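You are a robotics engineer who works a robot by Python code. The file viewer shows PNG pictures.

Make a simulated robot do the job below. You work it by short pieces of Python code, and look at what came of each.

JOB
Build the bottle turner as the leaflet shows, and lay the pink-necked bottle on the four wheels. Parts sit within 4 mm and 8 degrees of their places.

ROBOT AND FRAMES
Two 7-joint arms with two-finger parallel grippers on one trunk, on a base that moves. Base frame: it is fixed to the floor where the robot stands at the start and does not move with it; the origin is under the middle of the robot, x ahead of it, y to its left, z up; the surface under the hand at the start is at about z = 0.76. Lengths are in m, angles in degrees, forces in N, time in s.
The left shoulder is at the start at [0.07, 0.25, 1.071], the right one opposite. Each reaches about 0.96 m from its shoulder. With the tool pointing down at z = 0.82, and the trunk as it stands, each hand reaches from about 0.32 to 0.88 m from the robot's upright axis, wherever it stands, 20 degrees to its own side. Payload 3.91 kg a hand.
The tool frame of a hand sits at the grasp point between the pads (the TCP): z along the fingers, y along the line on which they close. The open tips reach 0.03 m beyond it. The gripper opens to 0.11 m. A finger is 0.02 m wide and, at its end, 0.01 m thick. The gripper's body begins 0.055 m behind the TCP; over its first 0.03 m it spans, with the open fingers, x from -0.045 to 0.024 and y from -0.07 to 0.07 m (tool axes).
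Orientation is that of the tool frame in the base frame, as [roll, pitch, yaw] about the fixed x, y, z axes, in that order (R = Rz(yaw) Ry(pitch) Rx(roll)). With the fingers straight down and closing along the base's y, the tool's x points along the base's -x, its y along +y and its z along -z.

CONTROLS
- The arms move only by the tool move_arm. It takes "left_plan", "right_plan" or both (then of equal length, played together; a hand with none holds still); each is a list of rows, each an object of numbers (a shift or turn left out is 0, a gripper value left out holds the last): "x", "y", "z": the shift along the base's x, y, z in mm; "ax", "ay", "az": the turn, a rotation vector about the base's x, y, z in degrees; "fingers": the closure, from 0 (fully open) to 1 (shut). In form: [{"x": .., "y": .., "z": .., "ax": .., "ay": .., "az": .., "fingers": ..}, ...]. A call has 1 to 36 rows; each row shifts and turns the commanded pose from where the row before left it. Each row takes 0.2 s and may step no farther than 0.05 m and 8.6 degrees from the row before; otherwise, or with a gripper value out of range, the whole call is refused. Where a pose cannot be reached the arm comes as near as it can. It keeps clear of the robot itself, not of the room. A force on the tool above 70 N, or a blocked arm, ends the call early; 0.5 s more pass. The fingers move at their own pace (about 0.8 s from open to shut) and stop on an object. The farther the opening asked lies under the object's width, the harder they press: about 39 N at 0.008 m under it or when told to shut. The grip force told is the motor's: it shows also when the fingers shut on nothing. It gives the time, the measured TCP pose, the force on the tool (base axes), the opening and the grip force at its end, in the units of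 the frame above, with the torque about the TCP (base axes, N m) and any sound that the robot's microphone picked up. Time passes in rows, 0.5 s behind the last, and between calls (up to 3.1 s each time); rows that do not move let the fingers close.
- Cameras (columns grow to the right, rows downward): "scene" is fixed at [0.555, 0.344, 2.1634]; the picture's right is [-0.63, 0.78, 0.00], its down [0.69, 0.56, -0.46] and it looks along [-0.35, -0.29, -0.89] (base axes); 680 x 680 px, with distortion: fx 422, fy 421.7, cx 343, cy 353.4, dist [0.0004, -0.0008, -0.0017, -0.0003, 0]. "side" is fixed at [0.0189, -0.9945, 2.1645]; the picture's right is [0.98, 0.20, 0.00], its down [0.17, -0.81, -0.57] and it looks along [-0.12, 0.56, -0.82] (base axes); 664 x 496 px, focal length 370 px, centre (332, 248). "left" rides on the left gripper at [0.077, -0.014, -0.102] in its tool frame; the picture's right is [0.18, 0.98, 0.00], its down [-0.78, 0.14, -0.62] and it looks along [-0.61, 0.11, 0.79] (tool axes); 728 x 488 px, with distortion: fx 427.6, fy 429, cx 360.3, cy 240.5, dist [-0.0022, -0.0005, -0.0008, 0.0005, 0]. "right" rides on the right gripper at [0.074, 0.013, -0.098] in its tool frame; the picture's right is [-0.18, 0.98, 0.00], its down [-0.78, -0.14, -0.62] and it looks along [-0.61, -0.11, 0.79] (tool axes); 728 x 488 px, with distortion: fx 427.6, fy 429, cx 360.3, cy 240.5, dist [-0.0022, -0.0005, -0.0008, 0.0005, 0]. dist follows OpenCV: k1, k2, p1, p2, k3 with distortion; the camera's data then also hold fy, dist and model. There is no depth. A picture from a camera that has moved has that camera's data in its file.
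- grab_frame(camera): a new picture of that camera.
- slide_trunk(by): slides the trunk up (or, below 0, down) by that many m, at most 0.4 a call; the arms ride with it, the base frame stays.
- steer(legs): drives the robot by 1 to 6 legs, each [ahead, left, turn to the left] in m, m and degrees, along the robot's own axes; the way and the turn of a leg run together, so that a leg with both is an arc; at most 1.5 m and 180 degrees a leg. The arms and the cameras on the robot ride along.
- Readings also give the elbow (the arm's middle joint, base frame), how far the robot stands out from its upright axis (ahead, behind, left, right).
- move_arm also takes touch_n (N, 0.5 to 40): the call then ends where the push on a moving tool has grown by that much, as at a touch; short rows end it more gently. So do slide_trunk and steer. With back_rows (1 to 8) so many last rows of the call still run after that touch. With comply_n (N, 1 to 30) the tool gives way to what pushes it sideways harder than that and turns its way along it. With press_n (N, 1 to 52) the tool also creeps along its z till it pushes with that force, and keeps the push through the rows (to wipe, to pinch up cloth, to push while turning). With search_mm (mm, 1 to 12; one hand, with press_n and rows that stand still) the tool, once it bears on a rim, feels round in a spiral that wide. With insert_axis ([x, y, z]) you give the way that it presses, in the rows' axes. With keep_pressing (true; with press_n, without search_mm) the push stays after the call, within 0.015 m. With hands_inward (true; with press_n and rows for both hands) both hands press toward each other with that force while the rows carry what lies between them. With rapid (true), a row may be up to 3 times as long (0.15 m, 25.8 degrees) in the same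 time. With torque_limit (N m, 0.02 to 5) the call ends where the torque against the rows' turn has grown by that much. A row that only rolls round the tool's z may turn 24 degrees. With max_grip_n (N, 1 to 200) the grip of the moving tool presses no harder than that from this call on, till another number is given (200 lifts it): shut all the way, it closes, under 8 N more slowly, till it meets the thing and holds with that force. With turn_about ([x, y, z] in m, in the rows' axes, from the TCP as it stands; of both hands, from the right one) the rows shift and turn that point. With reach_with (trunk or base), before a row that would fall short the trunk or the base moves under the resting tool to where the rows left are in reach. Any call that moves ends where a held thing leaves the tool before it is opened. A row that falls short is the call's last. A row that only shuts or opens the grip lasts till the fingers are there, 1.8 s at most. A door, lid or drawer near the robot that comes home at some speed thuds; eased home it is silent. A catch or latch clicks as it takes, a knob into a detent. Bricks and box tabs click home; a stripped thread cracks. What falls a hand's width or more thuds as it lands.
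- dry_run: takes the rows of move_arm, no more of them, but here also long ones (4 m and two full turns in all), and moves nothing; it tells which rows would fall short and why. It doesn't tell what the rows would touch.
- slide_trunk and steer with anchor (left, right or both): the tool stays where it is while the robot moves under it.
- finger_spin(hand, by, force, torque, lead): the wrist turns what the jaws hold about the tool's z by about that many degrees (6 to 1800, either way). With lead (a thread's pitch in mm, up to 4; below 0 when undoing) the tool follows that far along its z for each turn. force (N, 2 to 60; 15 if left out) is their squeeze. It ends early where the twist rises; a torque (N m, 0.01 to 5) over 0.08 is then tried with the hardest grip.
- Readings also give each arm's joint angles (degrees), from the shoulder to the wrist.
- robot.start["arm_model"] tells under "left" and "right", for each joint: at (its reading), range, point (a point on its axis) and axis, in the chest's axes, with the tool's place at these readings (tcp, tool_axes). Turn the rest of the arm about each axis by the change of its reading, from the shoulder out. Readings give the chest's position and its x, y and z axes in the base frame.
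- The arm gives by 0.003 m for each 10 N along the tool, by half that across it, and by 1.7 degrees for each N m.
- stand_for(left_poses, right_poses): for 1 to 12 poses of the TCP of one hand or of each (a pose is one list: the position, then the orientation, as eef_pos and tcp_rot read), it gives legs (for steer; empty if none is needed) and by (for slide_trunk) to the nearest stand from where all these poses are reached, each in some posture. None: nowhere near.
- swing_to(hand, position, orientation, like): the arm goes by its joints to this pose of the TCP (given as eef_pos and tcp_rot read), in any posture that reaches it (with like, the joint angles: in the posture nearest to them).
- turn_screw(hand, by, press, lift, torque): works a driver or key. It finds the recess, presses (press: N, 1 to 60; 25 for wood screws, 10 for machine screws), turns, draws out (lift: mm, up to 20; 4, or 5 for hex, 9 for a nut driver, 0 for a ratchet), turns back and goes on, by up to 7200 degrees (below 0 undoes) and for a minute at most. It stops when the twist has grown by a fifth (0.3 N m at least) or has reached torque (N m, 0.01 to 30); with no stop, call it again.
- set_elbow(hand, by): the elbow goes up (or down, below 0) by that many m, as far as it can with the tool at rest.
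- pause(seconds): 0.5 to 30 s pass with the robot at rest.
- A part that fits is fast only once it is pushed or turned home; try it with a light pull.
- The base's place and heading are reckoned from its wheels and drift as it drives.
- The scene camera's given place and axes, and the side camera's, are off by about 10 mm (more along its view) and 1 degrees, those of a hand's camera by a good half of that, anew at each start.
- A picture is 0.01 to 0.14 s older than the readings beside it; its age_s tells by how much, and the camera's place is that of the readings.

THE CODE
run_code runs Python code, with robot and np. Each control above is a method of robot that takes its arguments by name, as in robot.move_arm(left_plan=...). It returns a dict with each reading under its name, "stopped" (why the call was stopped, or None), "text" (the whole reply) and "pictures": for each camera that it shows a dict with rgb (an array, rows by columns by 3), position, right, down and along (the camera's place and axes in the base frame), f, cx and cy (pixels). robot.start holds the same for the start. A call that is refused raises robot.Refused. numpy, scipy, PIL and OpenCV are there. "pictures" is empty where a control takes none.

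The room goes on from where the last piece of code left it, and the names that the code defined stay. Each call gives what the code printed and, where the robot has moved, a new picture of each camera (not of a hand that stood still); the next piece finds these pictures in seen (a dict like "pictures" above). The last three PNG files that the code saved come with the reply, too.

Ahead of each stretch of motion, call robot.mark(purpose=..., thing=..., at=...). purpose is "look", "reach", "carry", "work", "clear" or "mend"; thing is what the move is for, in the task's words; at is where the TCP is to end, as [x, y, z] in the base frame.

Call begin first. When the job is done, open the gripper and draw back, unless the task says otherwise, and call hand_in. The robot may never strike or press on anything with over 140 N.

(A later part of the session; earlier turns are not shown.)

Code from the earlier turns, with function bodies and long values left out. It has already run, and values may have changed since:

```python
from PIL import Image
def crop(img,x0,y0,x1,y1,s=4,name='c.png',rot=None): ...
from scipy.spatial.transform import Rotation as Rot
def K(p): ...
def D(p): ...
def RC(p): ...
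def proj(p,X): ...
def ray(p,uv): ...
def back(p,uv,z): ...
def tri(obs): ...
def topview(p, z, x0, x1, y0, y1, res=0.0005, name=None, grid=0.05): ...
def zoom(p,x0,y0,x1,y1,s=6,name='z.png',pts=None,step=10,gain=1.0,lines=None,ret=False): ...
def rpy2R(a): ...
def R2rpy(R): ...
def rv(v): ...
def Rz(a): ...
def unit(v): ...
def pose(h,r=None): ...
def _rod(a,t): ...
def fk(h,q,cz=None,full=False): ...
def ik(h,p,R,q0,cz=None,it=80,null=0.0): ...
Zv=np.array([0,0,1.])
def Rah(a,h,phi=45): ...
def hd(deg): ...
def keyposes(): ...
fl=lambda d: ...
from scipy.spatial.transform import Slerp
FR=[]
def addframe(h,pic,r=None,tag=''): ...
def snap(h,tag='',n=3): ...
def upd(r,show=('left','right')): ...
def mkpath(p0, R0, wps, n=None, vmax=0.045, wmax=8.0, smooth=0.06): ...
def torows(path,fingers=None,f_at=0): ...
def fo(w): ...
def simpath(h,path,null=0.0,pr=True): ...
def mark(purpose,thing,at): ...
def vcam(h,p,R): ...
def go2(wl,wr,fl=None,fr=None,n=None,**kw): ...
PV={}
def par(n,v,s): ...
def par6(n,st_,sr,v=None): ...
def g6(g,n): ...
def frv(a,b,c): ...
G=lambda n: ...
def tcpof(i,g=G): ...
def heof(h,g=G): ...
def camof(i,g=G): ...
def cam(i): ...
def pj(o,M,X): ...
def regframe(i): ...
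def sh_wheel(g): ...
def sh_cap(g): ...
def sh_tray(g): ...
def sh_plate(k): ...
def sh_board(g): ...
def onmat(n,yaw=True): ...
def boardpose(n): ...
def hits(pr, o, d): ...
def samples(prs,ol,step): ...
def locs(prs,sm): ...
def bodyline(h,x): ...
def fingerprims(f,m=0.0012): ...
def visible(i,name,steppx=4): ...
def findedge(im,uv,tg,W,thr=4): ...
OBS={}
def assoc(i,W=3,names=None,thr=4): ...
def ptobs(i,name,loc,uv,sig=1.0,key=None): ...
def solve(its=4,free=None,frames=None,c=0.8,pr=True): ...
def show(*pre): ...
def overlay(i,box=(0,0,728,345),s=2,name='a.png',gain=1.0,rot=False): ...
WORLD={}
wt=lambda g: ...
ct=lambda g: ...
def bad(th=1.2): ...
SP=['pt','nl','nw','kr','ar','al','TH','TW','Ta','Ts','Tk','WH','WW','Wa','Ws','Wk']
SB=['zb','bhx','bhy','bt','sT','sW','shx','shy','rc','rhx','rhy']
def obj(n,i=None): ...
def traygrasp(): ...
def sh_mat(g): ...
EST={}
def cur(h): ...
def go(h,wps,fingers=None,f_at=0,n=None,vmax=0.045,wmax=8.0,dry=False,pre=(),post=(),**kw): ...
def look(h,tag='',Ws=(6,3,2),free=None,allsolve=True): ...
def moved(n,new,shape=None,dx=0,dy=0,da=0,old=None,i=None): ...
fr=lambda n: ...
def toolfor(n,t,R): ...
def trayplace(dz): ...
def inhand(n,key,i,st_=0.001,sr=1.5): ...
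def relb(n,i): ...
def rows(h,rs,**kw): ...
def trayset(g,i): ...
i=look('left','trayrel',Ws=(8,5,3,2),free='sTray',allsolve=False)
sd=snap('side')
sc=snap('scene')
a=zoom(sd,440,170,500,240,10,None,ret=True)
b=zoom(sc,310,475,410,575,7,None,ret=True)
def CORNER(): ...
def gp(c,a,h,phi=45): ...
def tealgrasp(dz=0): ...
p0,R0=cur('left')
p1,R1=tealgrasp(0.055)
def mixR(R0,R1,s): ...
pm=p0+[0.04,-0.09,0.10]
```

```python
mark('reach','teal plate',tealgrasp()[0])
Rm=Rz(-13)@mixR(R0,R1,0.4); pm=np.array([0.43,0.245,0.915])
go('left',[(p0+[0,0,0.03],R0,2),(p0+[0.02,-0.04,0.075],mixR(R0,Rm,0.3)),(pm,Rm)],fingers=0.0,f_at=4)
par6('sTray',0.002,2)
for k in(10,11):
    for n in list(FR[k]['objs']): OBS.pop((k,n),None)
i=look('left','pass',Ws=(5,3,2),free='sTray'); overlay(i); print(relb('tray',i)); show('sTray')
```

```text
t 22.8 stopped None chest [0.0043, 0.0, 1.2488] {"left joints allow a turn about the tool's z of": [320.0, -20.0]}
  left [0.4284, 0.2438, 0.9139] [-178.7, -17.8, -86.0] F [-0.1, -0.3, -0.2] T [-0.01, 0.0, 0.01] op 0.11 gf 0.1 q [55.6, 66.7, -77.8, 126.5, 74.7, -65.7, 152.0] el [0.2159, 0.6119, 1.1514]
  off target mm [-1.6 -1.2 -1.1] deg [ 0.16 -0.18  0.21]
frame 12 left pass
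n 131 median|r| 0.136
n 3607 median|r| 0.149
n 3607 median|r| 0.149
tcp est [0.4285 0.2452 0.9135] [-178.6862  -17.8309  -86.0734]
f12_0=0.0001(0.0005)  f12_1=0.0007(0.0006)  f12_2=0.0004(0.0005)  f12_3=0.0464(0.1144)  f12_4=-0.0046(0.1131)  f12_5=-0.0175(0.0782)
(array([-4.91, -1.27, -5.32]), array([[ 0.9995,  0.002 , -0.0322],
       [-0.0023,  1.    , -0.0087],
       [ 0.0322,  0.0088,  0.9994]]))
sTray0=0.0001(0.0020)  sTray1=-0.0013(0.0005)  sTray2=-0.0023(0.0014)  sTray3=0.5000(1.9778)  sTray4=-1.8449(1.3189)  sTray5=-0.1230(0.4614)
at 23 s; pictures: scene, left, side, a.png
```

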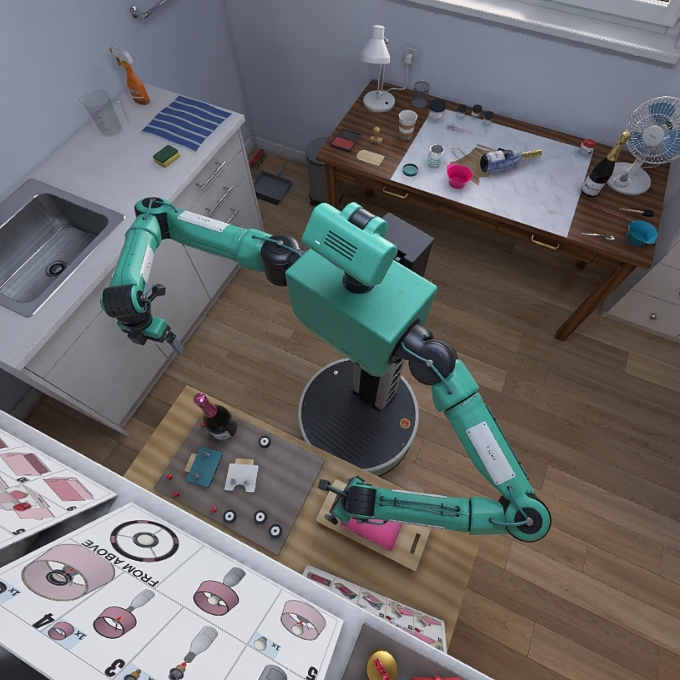

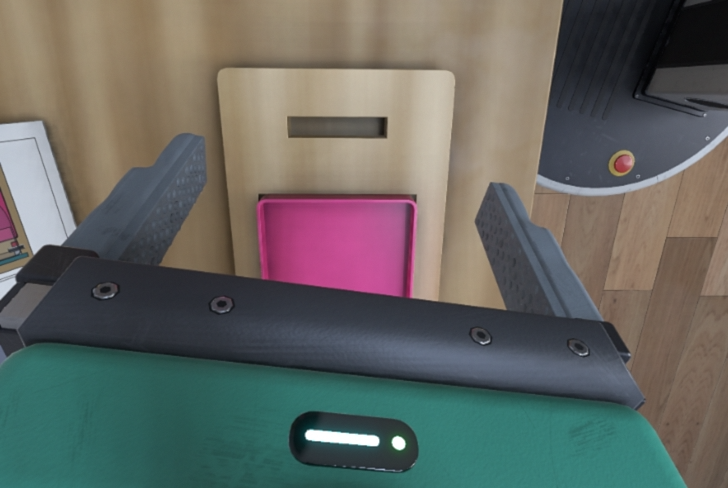

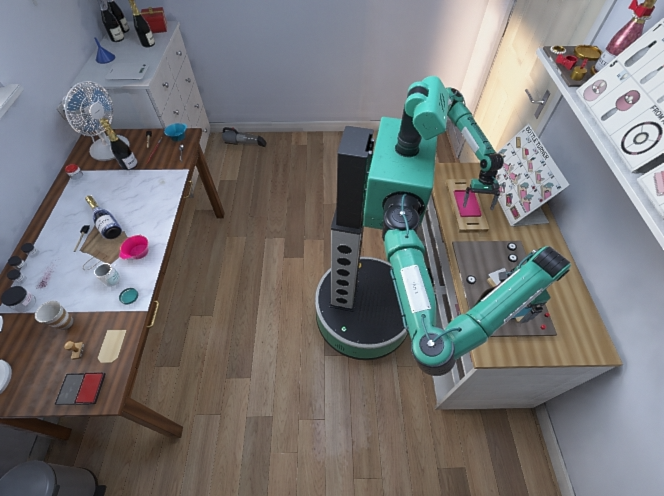

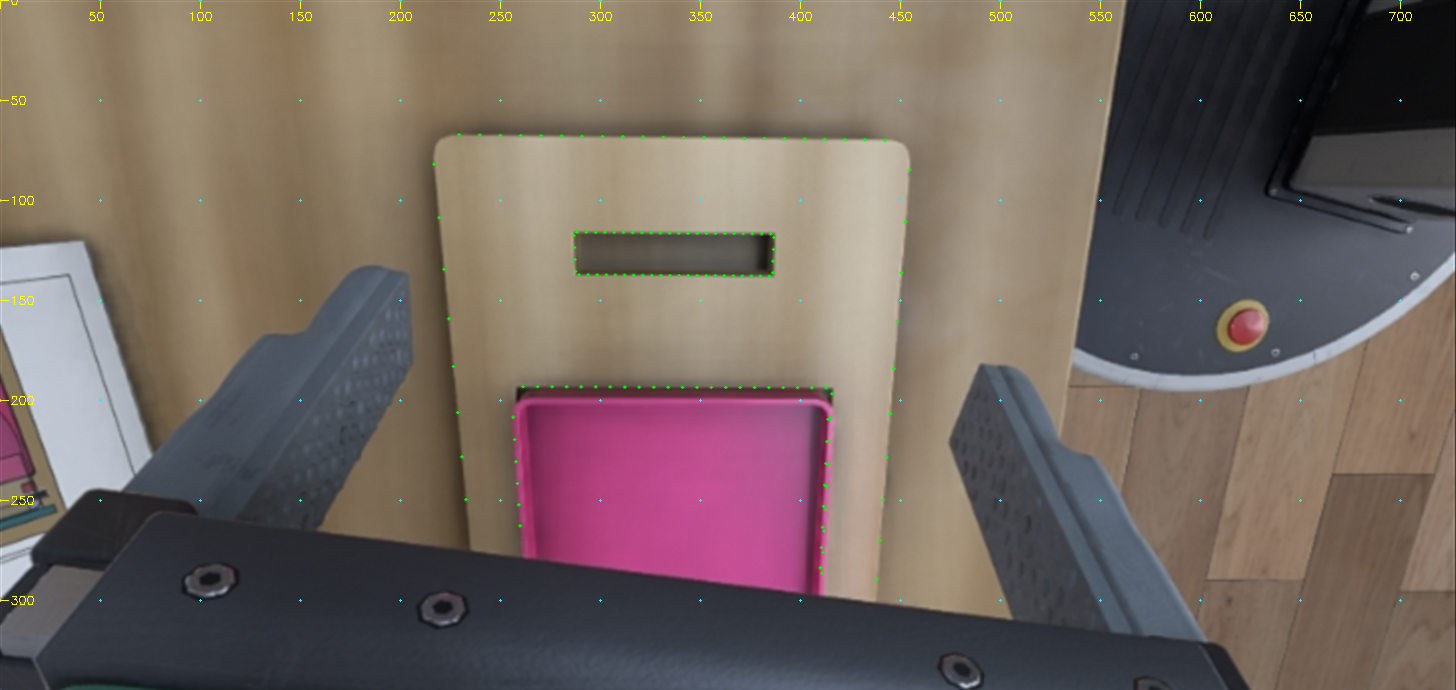

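```python
tb,Rb=obj('board')
for z in(0.009,0.011,0.014):
    print(z,[np.round(Rb.T@(back(cam(12),q,G('zb')+z)-tb)*1000,1) for q in[(337,198.5),(256.5,207),(416.5,207)]])
par6('sTray',0.0003,0.1); WORLD['_tray']=WORLD.pop('tray'); FR[12]['objs']['_tray']=FR[12]['objs'].pop('tray'); OBS.pop((12,'tray'))
assoc(12,2); solve(1); EST['left']=tcpof(12)
p0,R0=cur('left'); p1,R1=tealgrasp(0.055)
go('left',[(np.array([0.54,0.0,0.915]),Rz(-14)@R1),(p1+[-0.016,0.035,0.03],Rz(-2)@R1),(p1,R1,2)])
i=look('left','preteal',Ws=(8,5,3,2)); overlay(i); show('heleft','teal',SP,['fz','zm','zb'])
```

```text
0.009 [array([-89.6,  -0.1,   9. ]), array([-84. , -50.2,   9. ]), array([-84.3,  49.9,   9. ])]
0.011 [array([-90.1,  -0. ,  11. ]), array([-84.5, -49.8,  11. ]), array([-84.8,  49.5,  11. ])]
0.014 [array([-90.8,   0. ,  14. ]), array([-85.4, -49.1,  14. ]), array([-85.7,  49. ,  14. ])]
n 3586 median|r| 0.149
t 25.9 stopped None chest [0.0045, -0.002, 1.2482] {"left joints allow a turn about the tool's z of": [360.0, -20.0]}
  left [0.6107, -0.1729, 0.8661] [179.6, -45.1, -66.2] F [0.0, -0.3, -0.7] T [-0.01, -0.01, 0.0] op 0.11 gf 0.0 q [40.3, 2.1, -56.3, 78.9, 44.1, -56.4, 166.6] el [0.3359, 0.2484, 0.9523]
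  off target mm [-0.3 -1.   0.1] deg [-0.21  0.22 -0.05]
frame 13 left preteal
n 335 median|r| 0.334
n 3921 median|r| 0.157
n 3922 median|r| 0.154
tcp est [ 0.6106 -0.1723  0.8658] [179.6339 -45.0481 -66.4432]
f13_0=-0.0000(0.0006)  f13_1=0.0009(0.0007)  f13_2=-0.0008(0.0005)  f13_3=0.0800(0.1014)  f13_4=0.0335(0.0931)  f13_5=-0.0775(0.0707)
heleft0=0.0072(0.0005)  heleft1=0.0043(0.0003)  heleft2=-0.0172(0.0013)  heleft3=-0.6465(0.0782)  heleft4=0.3583(0.0713)  heleft5=-0.3208(0.0652)
tealx=0.6306(0.0006)  tealy=-0.2174(0.0005)  tealyaw=-66.4607(0.0918)
pt=0.0111(0.0001)  nl=0.0175(0.0001)  nw=0.0298(0.0001)  kr=0.0079(0.0000)  ar=0.0038(0.0001)  al=0.0199(0.0002)  TH=0.0796(0.0002)  TW=0.0577(0.0001)  Ta=0.0323(0.0001)  Ts=0.0358(0.0001)  Tk=0.0143(0.0003)  WH=0.0849(0.0002)  WW=0.0479(0.0001)  Wa=0.0570(0.0001)  Ws=0.0215(0.0001)  Wk=0.0142(0.0002)
zm=0.7718(0.0014)  zb=0.7846(0.0014)  fz=0.0293(0.0012)
at 26 s; pictures: scene, left, side, a.png
```

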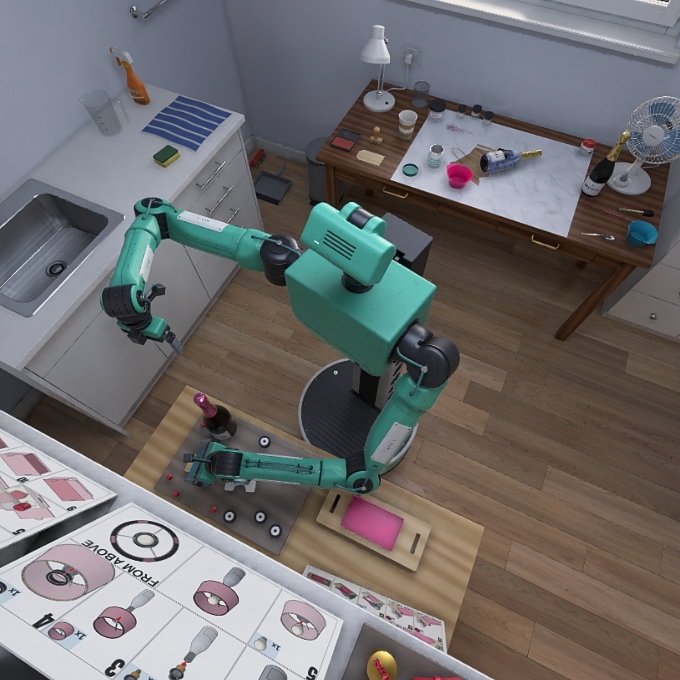

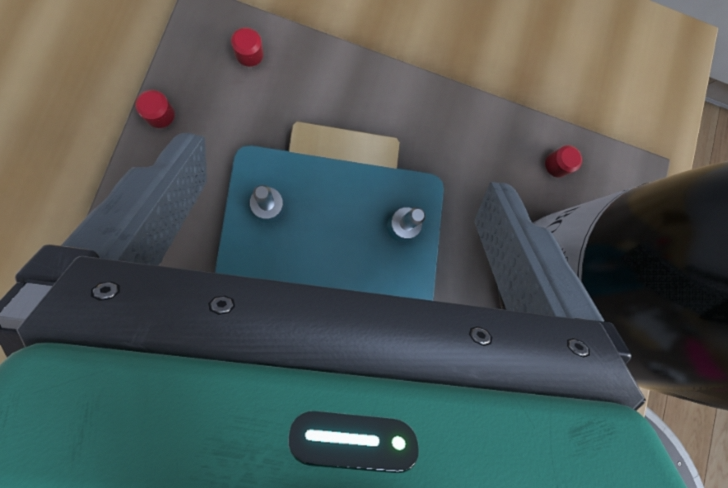

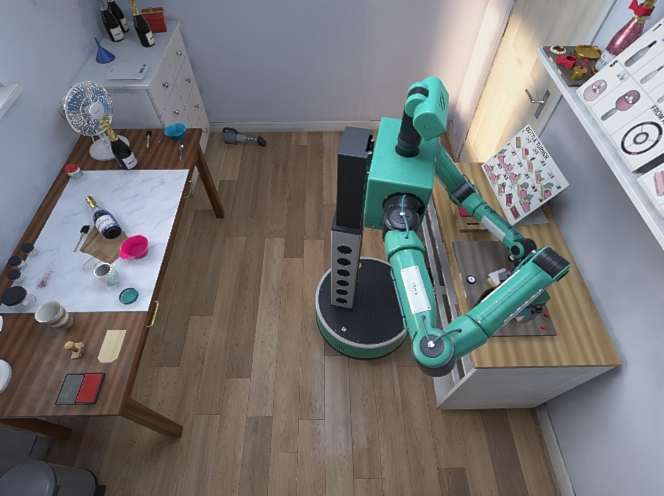

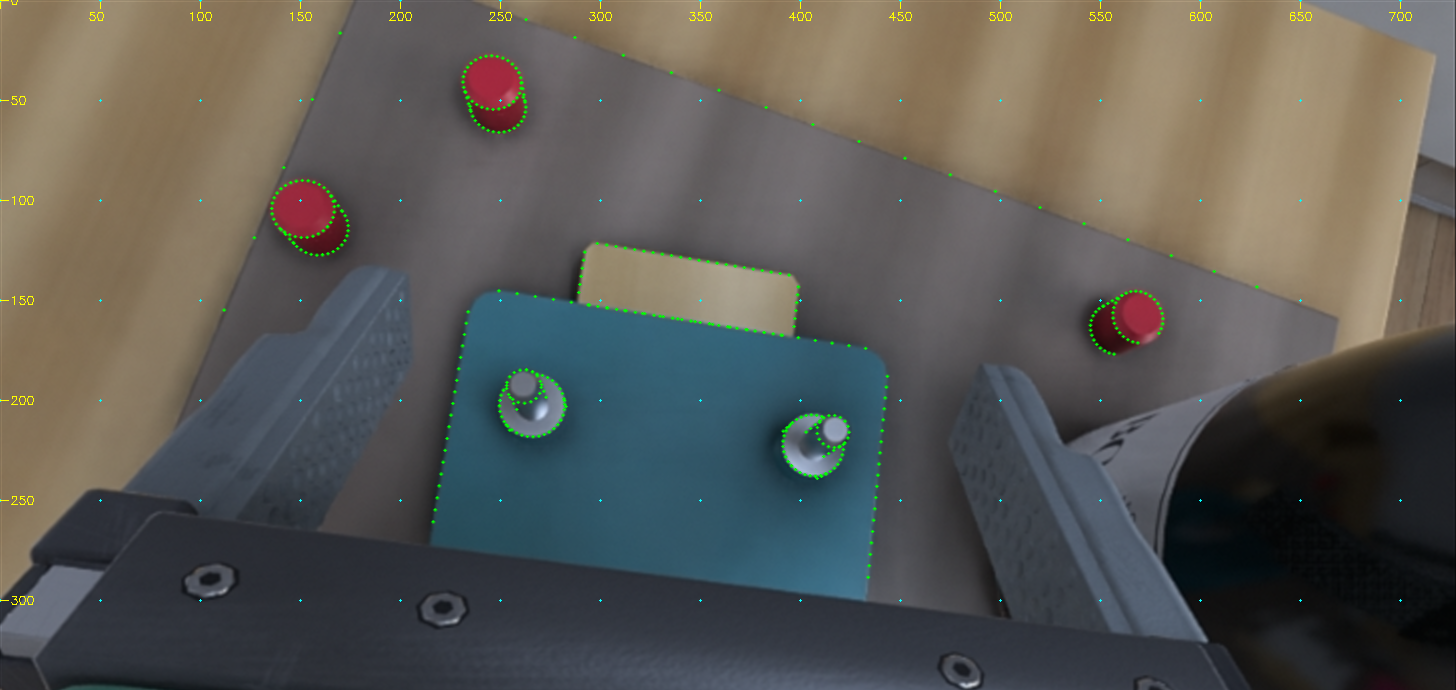

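```python
def CORNER(): return np.array([-0.01,0,G('fz')+0.0015])
p1,R1=tealgrasp(-0.0005)
go('left',[(p1,R1)],vmax=0.016)
r=rows('left',[{'fingers':fo(0.078)}],max_grip_n=200)
moved('teal','teal2')
i=look('left','tealgrip',Ws=(8,5,3,2),free='teal2'); overlay(i); show('teal')
```

```text
t 27.4 stopped None chest [0.0043, -0.002, 1.248] {"left joints allow a turn about the tool's z of": [360.0, -20.0]}
  left [0.6127, -0.1762, 0.8137] [-179.8, -44.7, -66.3] F [-0.6, -0.7, 0.3] T [-0.01, 0.02, -0.01] op 0.11 gf 0.0 q [32.2, -3.8, -46.7, 72.6, 37.6, -55.8, 155.5] el [0.2937, 0.2077, 0.9197]
  off target mm [ 0.8 -1.8  1. ] deg [ 0.33 -0.01  0.3 ]
t 27.9 stopped None chest [0.0044, -0.0021, 1.248] {'left_mean force': [0.03, 0.0, -0.15], 'right_mean force': [-0.1, -0.12, 0.09], "left joints allow a turn about the tool's z of": [360.0, -20.0]}
  left [0.6127, -0.1757, 0.8133] [-179.8, -44.9, -66.3] F [-0.3, -0.7, -0.3] T [-0.02, -0.05, 0.01] op 0.0869 gf 34.8 q [32.1, -3.7, -46.6, 72.7, 37.6, -55.6, 155.3] el [0.2933, 0.211, 0.9203]
frame 14 left tealgrip
n 299 median|r| 0.212
n 4221 median|r| 0.155
n 4223 median|r| 0.155
tcp est [ 0.6123 -0.1748  0.8131] [-179.656   -45.0394  -66.4742]
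f14_0=-0.0004(0.0005)  f14_1=0.0004(0.0006)  f14_2=-0.0001(0.0004)  f14_3=-0.0447(0.0940)  f14_4=-0.0462(0.0892)  f14_5=0.0178(0.0704)
tealx=0.6307(0.0005)  tealy=-0.2174(0.0005)  tealyaw=-66.4570(0.0881)  teal2x=0.6309(0.0005)  teal2y=-0.2171(0.0005)  teal2yaw=-66.4337(0.0975)
at 28 s; pictures: scene, left, side, a.png
```

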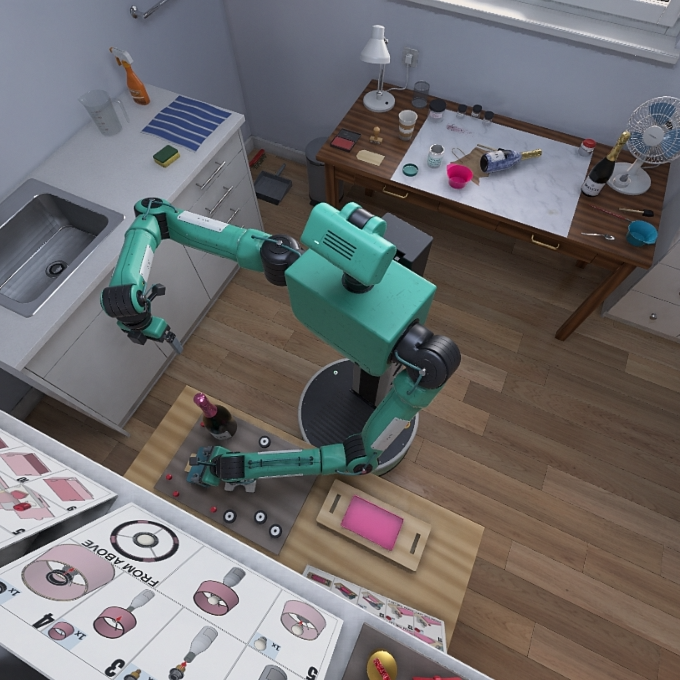

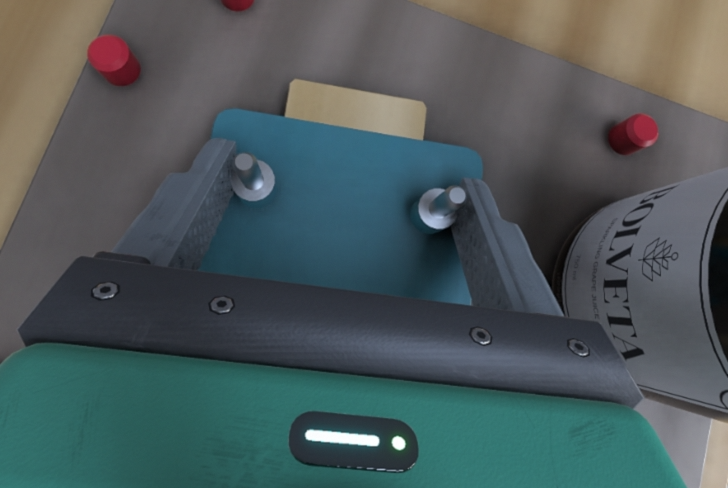

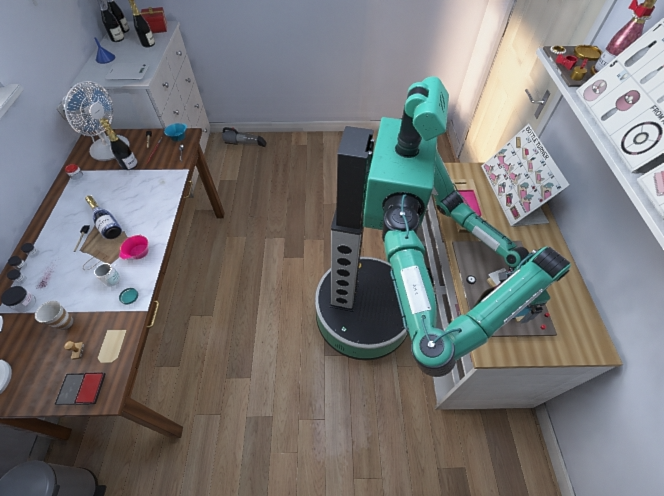

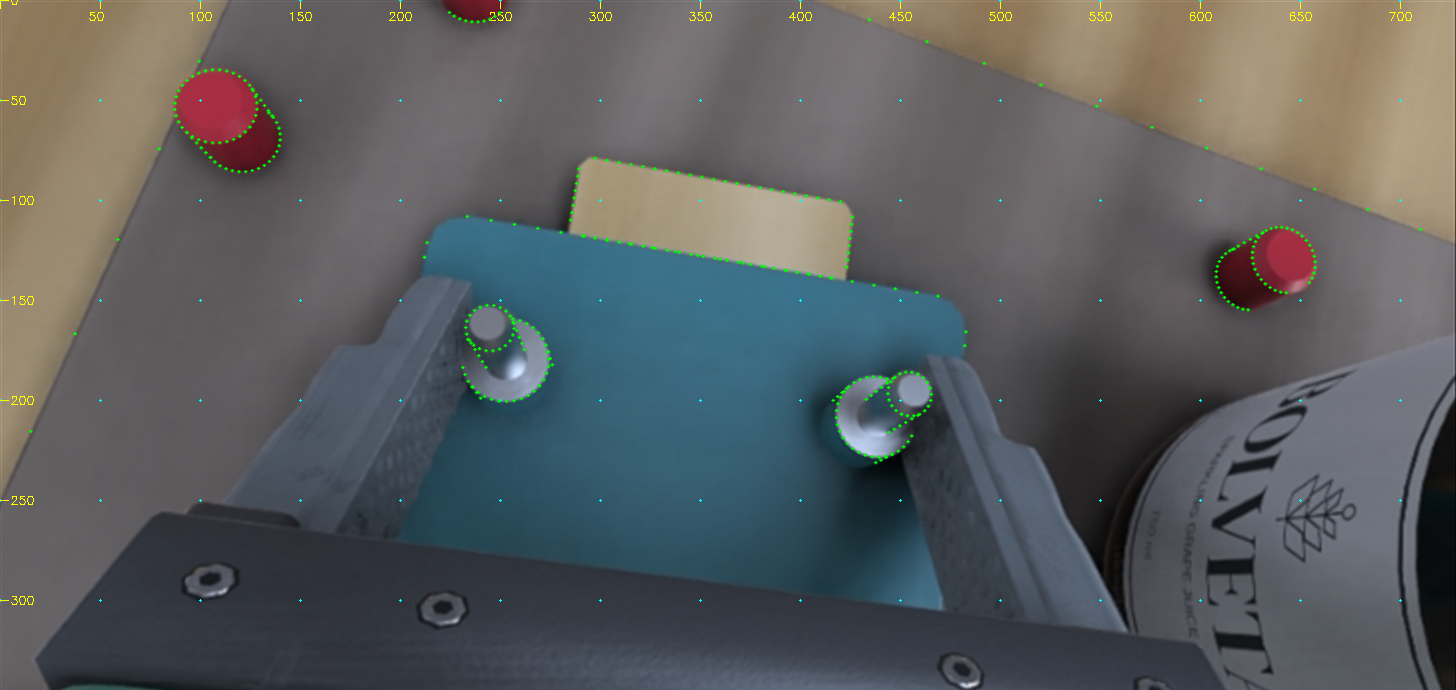

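```python
inhand('teal','hTeal',14)
def platehome(k,g=G,i=None,dz=0):
    t,R=(WORLD if i is None else FR[i]['objs'])['board'][1](g,i); s=1 if k=='T' else -1
    z=-s*R[:,0]; x=-Zv
    return t+R@[g('s'+k)+s*(g('pt')-0.0058),0,dz],np.c_[x,np.cross(z,x),z]
def tealplace(dz): return toolfor('teal',*platehome('T',dz=dz))
p0,R0=cur('left'); p1,R1=tealplace(0.032); print(p1,R2rpy(R1))
wp=[(p0+[0,0.003,0.04],R0,2),(p0+[-0.015,0.045,0.09],Rz(-5)@R0),(np.array([0.53,0.08,0.93]),Rz(-14)@mixR(R0,R1,0.3)),(np.array([0.44,0.33,0.93]),Rz(-8)@mixR(R0,R1,0.8)),(p1+[0.003,-0.012,0.025],R1),(p1,R1,2)]
go('left',wp,dry=True,wmax=7,vmax=0.042)
```

```text
[0.3862 0.4508 0.8631] [-179.7133   44.9606  -76.8541]
22 rows: every row is in reach
0 [ 0.612 -0.175  0.813] [ 32.  -4. -47.  72.  38. -55. 155.] 0.0 [0.29 0.21 0.92]
4 [ 0.601 -0.14   0.892] [ 34.   1. -44.  85.  42. -67. 156.] 0.0 [0.31 0.24 0.92]
8 [0.554 0.007 0.921] [ 36.  17. -44. 103.  51. -89. 155.] 0.0 [0.31 0.35 0.95]
12 [0.503 0.156 0.93 ] [  40.   34.  -48.  115.   55. -106.  155.] 0.0 [0.3  0.46 1.  ]
16 [0.45  0.304 0.93 ] [  48.   52.  -64.  122.   55. -115.  158.] 0.0 [0.27 0.55 1.08]
20 [0.389 0.44  0.886] [  56.   65.  -89.  120.   48. -115.  162.] 0.0 [0.23 0.6  1.14]
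22 [0.386 0.451 0.863] [  48.   65.  -83.  118.   44. -114.  159.] 0.0 [0.21 0.6  1.13]
at 28 s; pictures: scene, side
```

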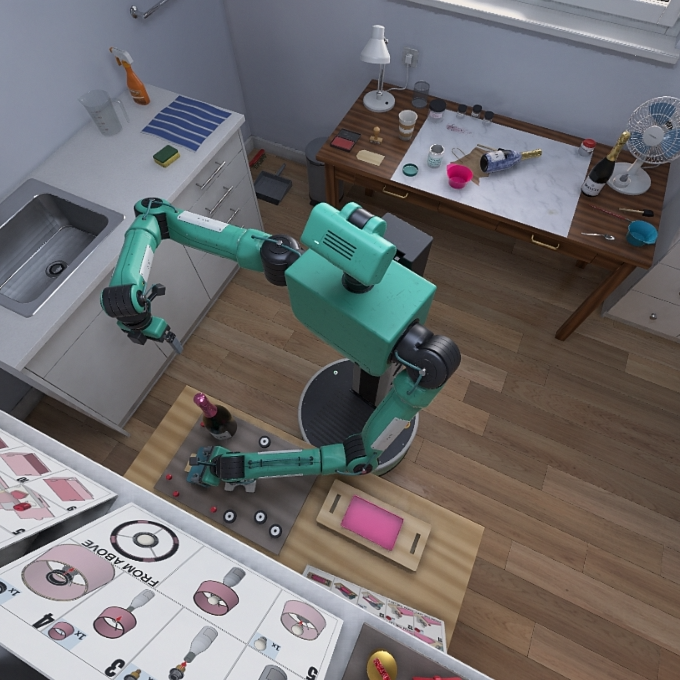

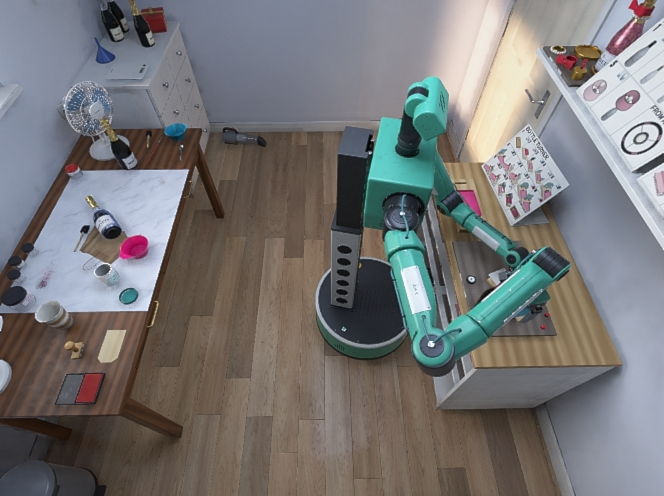

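```python
mark('carry','teal plate',tealplace(0)[0])
go('left',wp,wmax=7,vmax=0.042)
i=look('left','tealabove',Ws=(8,5,3,2),free='hTeal'); overlay(i,(150,0,560,300),3.3); show('hTeal','heleft',SP,SB); print(relb('teal',i))
```

```text
t 32.7 stopped None chest [0.0039, -0.0007, 1.2488] {"left joints allow a turn about the tool's z of": [350.0, -10.0]}
  left [0.3864, 0.4516, 0.8635] [-179.5, 45.1, -76.7] F [0.0, 0.0, -1.1] T [-0.03, 0.01, -0.03] op 0.0869 gf 34.6 q [54.7, 65.1, -91.0, 118.3, 45.9, -112.0, 162.2] el [0.2196, 0.6043, 1.1419]
  off target mm [0.2 0.8 0.4] deg [ 0.17 -0.11  0.  ]
frame 15 left tealabove
n 256 median|r| 0.202
n 4479 median|r| 0.156
n 4479 median|r| 0.156
tcp est [0.3861 0.4508 0.8631] [-179.5936   45.0471  -76.7159]
f15_0=0.0002(0.0005)  f15_1=-0.0008(0.0007)  f15_2=-0.0003(0.0006)  f15_3=-0.0037(0.1117)  f15_4=0.0335(0.0992)  f15_5=-0.0167(0.1110)
hTeal0=0.0002(0.0001)  hTeal1=0.0000(0.0001)  hTeal2=-0.0002(0.0002)  hTeal3=-0.0096(0.1705)  hTeal4=-0.2271(0.1468)  hTeal5=0.0055(0.1230)
heleft0=0.0074(0.0004)  heleft1=0.0043(0.0002)  heleft2=-0.0188(0.0008)  heleft3=-0.6627(0.0719)  heleft4=0.3561(0.0640)  heleft5=-0.3294(0.0572)
pt=0.0111(0.0001)  nl=0.0175(0.0001)  nw=0.0298(0.0001)  kr=0.0080(0.0000)  ar=0.0039(0.0000)  al=0.0198(0.0002)  TH=0.0795(0.0002)  TW=0.0577(0.0001)  Ta=0.0323(0.0001)  Ts=0.0358(0.0001)  Tk=0.0145(0.0003)  WH=0.0849(0.0002)  WW=0.0479(0.0001)  Wa=0.0570(0.0001)  Ws=0.0215(0.0001)  Wk=0.0143(0.0002)
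zb=0.7861(0.0009)  bhx=0.1648(0.0004)  bhy=0.0699(0.0001)  bt=0.0195(0.0010)  sT=0.1359(0.0003)  sW=-0.1318(0.0003)  shx=0.0062(0.0000)  shy=0.0302(0.0001)  rc=-0.0050(0.0002)  rhx=0.0857(0.0002)  rhy=0.0506(0.0001)
(array([139.83,   0.07,  31.56]), array([[ 0.0056,  0.0012, -1.    ],
       [-0.001 , -1.    , -0.0012],
       [-1.    ,  0.001 , -0.0056]]))
at 33 s; pictures: scene, left, side, a.png
```

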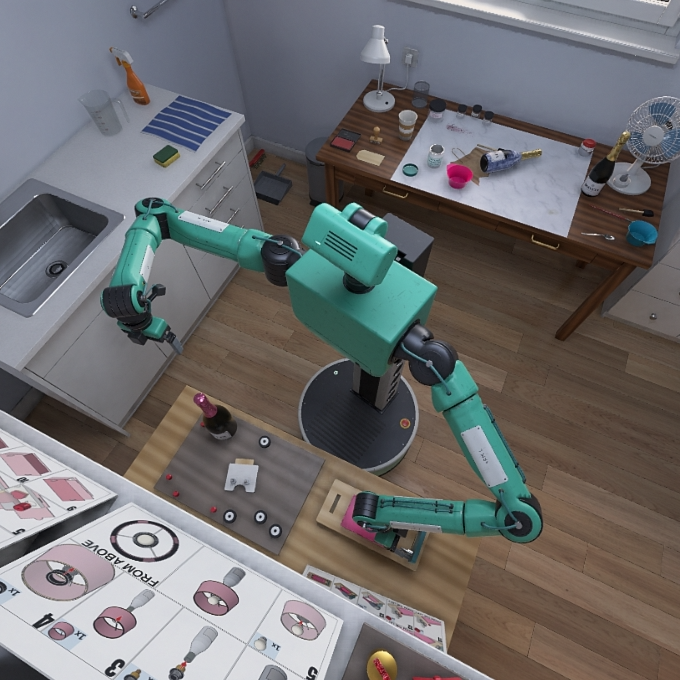

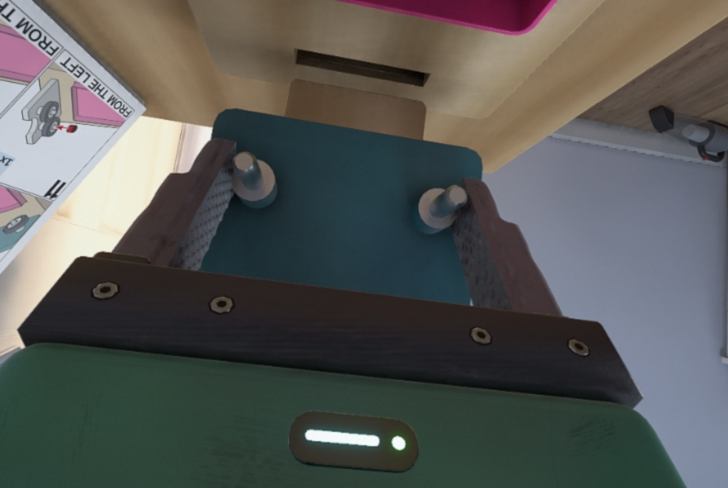

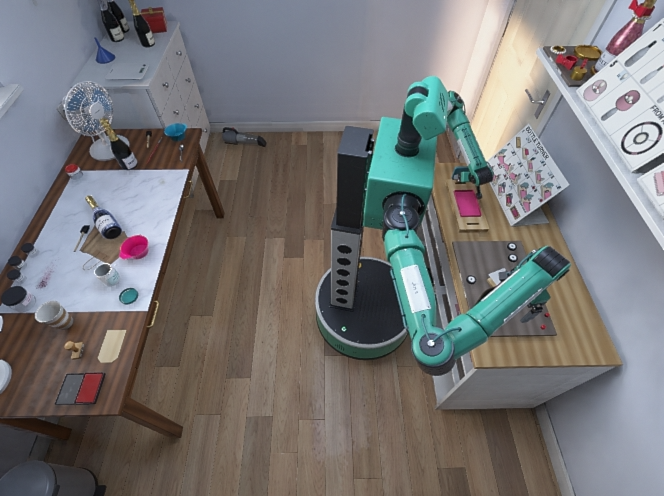

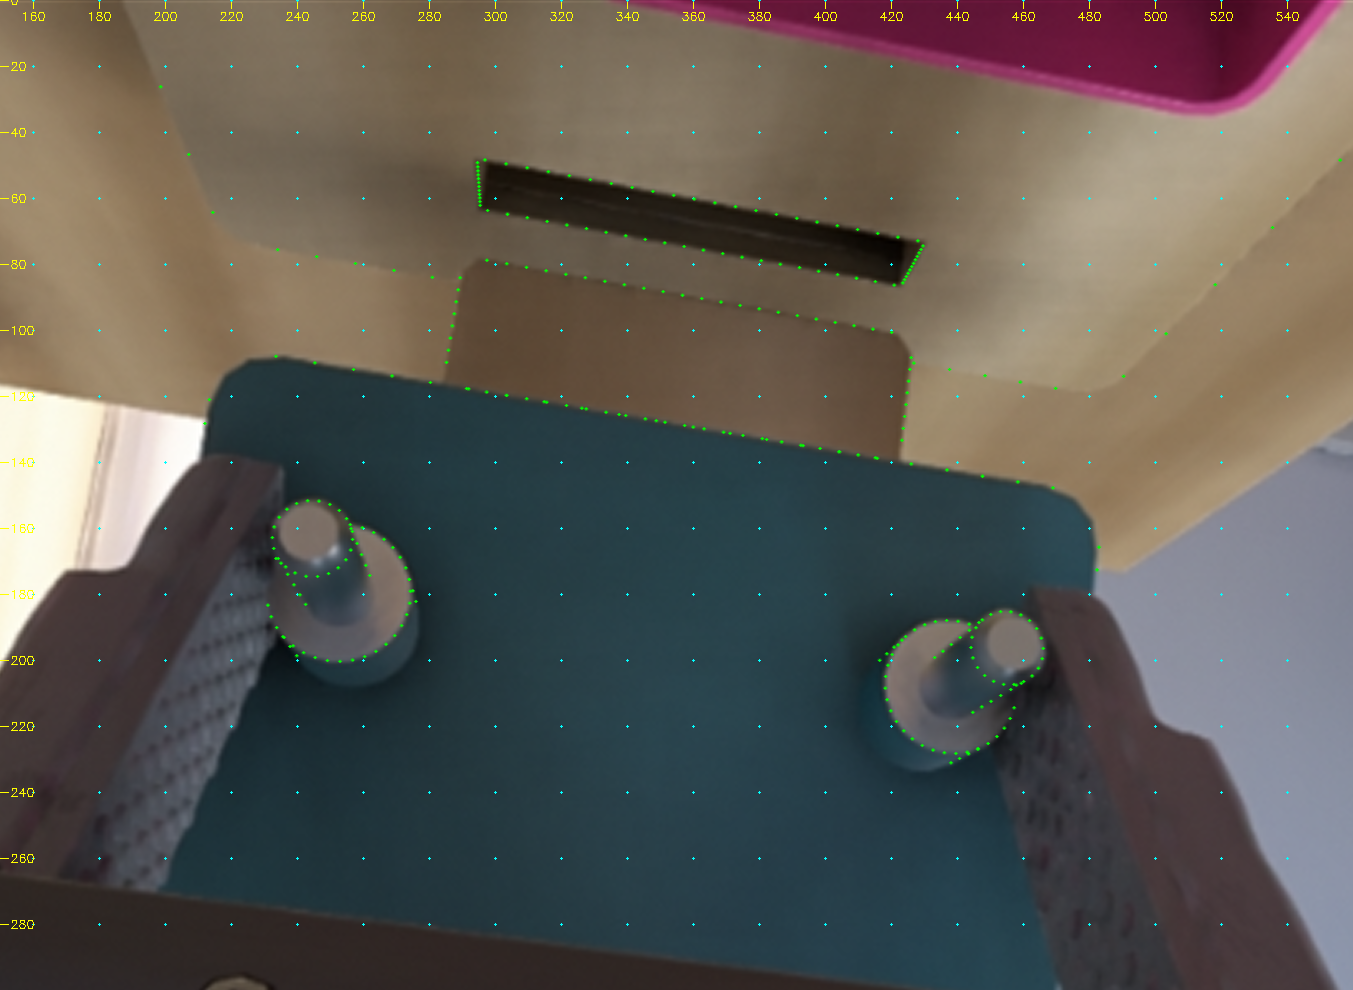

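```python
go('left',[tealplace(0.023),tealplace(-0.001)],vmax=0.004,touch_n=7)
i=look('left','tealin',Ws=(5,3,2),allsolve=False); overlay(i,(150,0,560,300),3.3); print(relb('teal',i))
```

```text
t 35.0 stopped None chest [0.0036, -0.0012, 1.2489] {"left joints allow a turn about the tool's z of": [350.0, -10.0]}
  left [0.3864, 0.4527, 0.8325] [-179.4, 45.3, -76.5] F [1.1, -0.7, 5.4] T [0.07, 0.09, 0.01] op 0.0869 gf 34.7 q [52.1, 63.1, -91.7, 114.6, 43.7, -109.4, 162.6] el [0.2253, 0.5948, 1.1274]
  off target mm [0.7 0.2 1.8] deg [ 0.6  -0.06  0.15]
frame 16 left tealin
n 180 median|r| 0.411
tcp est [0.3861 0.4519 0.832 ] [-179.5372   45.2053  -76.5911]
f16_0=-0.0000(0.0004)  f16_1=-0.0012(0.0006)  f16_2=-0.0004(0.0002)  f16_3=-0.0400(0.1135)  f16_4=-0.0333(0.1115)  f16_5=-0.0060(0.1161)
(array([140.95,  -0.23,   0.56]), array([[ 0.0083,  0.0027, -1.    ],
       [-0.0017, -1.    , -0.0027],
       [-1.    ,  0.0017, -0.0083]]))
at 35 s; pictures: scene, left, side, a.png
```

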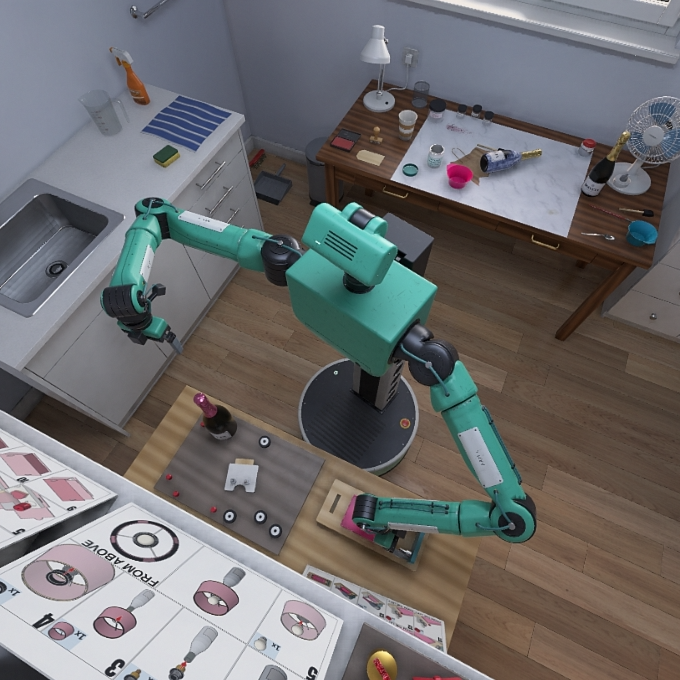

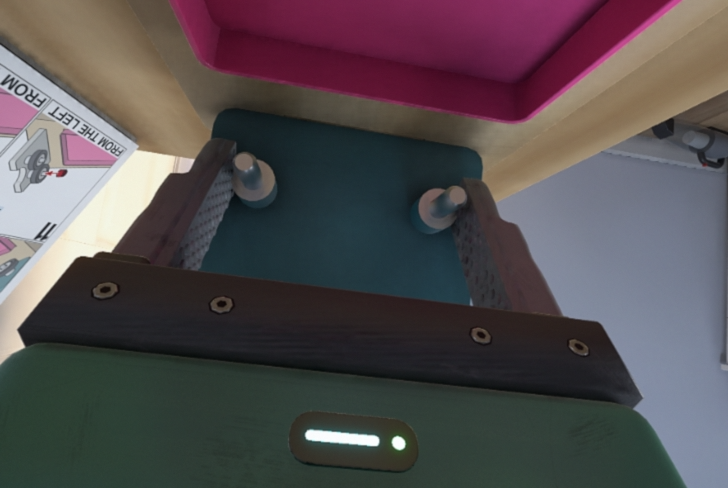

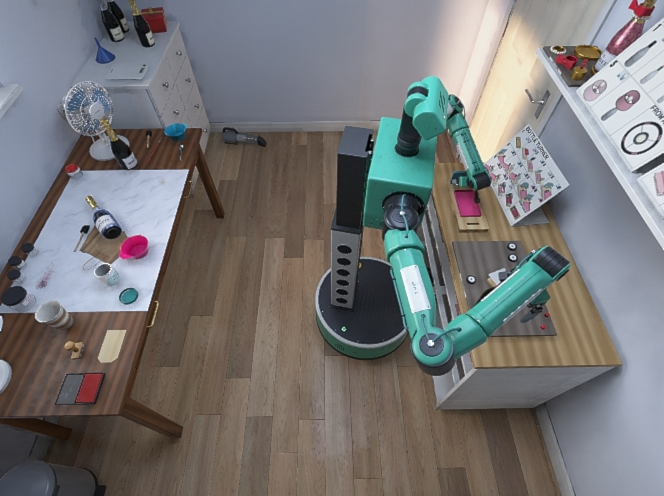

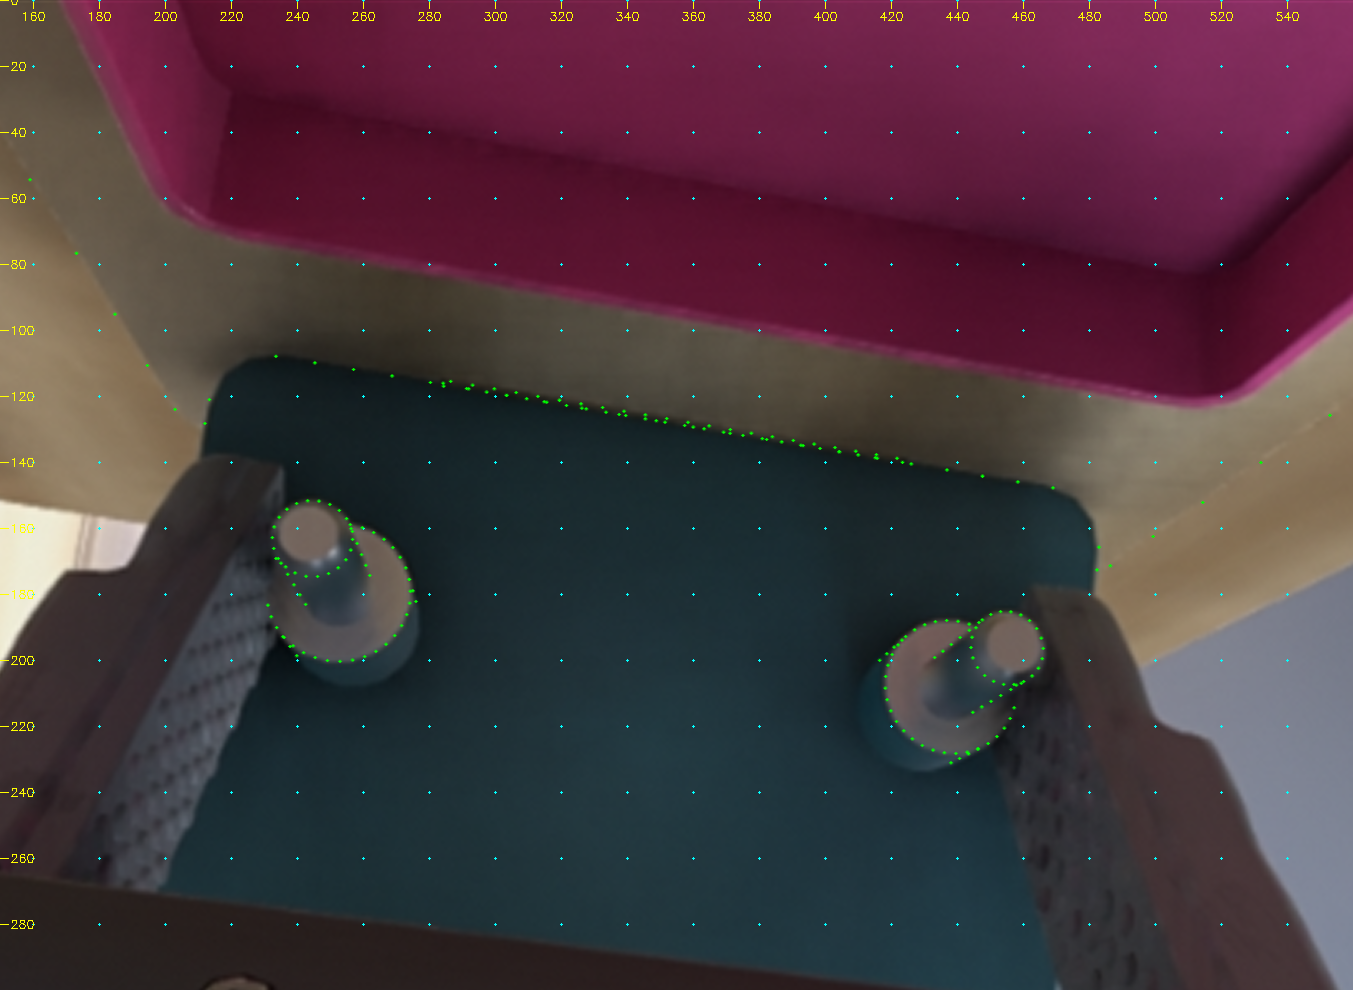

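```python
u=obj('board')[1][:,0].copy(); v=-obj('board')[1][:,1].copy()
def drow(d): return dict(zip('xyz',[round(float(x),3) for x in d]))
def give(h,F):
    z=cur(h)[1][:,2]; F=np.asarray(F,float); return 0.15*F+0.15*z*(z@F)
def dropobs(i):
    for k in [k for k in OBS if k[0]==i]: del OBS[k]
dropobs(16)
mark('work','teal plate',cur('left')[0])
d=give('left',[0,0,-21])
r=rows('left',[drow(d/3)]*3+[{},{},{}]); print(r['text'][-300:])
r=rows('left',[drow(-d/2)]*2+[{'z':2.6},{},{},{}])
i=look('left','tealpull',Ws=(5,3,2),allsolve=False); zoom(FR[i],150,0,560,300,3.3,'a.png',step=20); print(relb('teal',i)); dropobs(i)
```

```text
t 36.3 stopped None chest [0.0012, -0.0025, 1.2469] {'left_mean force': [-1.29, -0.81, 17.6], 'right_mean force': [0.17, 0.07, 0.03], "left joints allow a turn about the tool's z of": [350.0, -10.0]}
  left [0.3876, 0.4502, 0.8316] [-179.2, 45.6, -76.4] F [-1.6, -0.8, 17.7] T [0.4, 0.08, 0.03] op 0.0869 gf 34.5 q [51.9, 62.9, -91.6, 114.3, 43.5, -109.4, 162.6] el [0.2302, 0.5966, 1.1262]
allow a turn about the tool's z of: [350.0, -10.0]
trunk travel left (down, up): [-0.685, 0.255]
robot x, y, heading: [0.0041, -0.0002, -0.1]
stands out: [0.504, 0.29, 0.669, 0.71]
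chest position: [0.0012, -0.0025, 1.2469]
chest axes: [[1.0, 0.0, -0.0016], [0.0, 1.0, 0.0016], [0.0016, -0.0016, 1.0]]
t 37.6 stopped None chest [0.0027, 0.0004, 1.2491] {'left_mean force': [0.35, 0.06, -0.93], 'right_mean force': [-0.12, 0.1, 0.24], "left joints allow a turn about the tool's z of": [350.0, -10.0]}
  left [0.3858, 0.4515, 0.8341] [-179.6, 44.6, -76.7] F [0.8, 1.1, -1.3] T [-0.06, -0.03, 0.0] op 0.0869 gf 34.1 q [51.9, 63.6, -91.2, 115.1, 43.9, -108.9, 162.4] el [0.2232, 0.5995, 1.1253]
frame 17 left tealpull
n 176 median|r| 0.728
tcp est [0.3862 0.4519 0.8332] [-179.6913   44.4595  -76.752 ]
f17_0=-0.0003(0.0004)  f17_1=-0.0004(0.0006)  f17_2=-0.0007(0.0002)  f17_3=-0.0205(0.1130)  f17_4=0.0149(0.1137)  f17_5=-0.0021(0.1156)
(array([140.37,  -0.24,   1.3 ]), array([[-0.0047,  0.0018, -1.    ],
       [ 0.0002, -1.    , -0.0018],
       [-1.    , -0.0002,  0.0047]]))
at 38 s; pictures: scene, side, a.png
```

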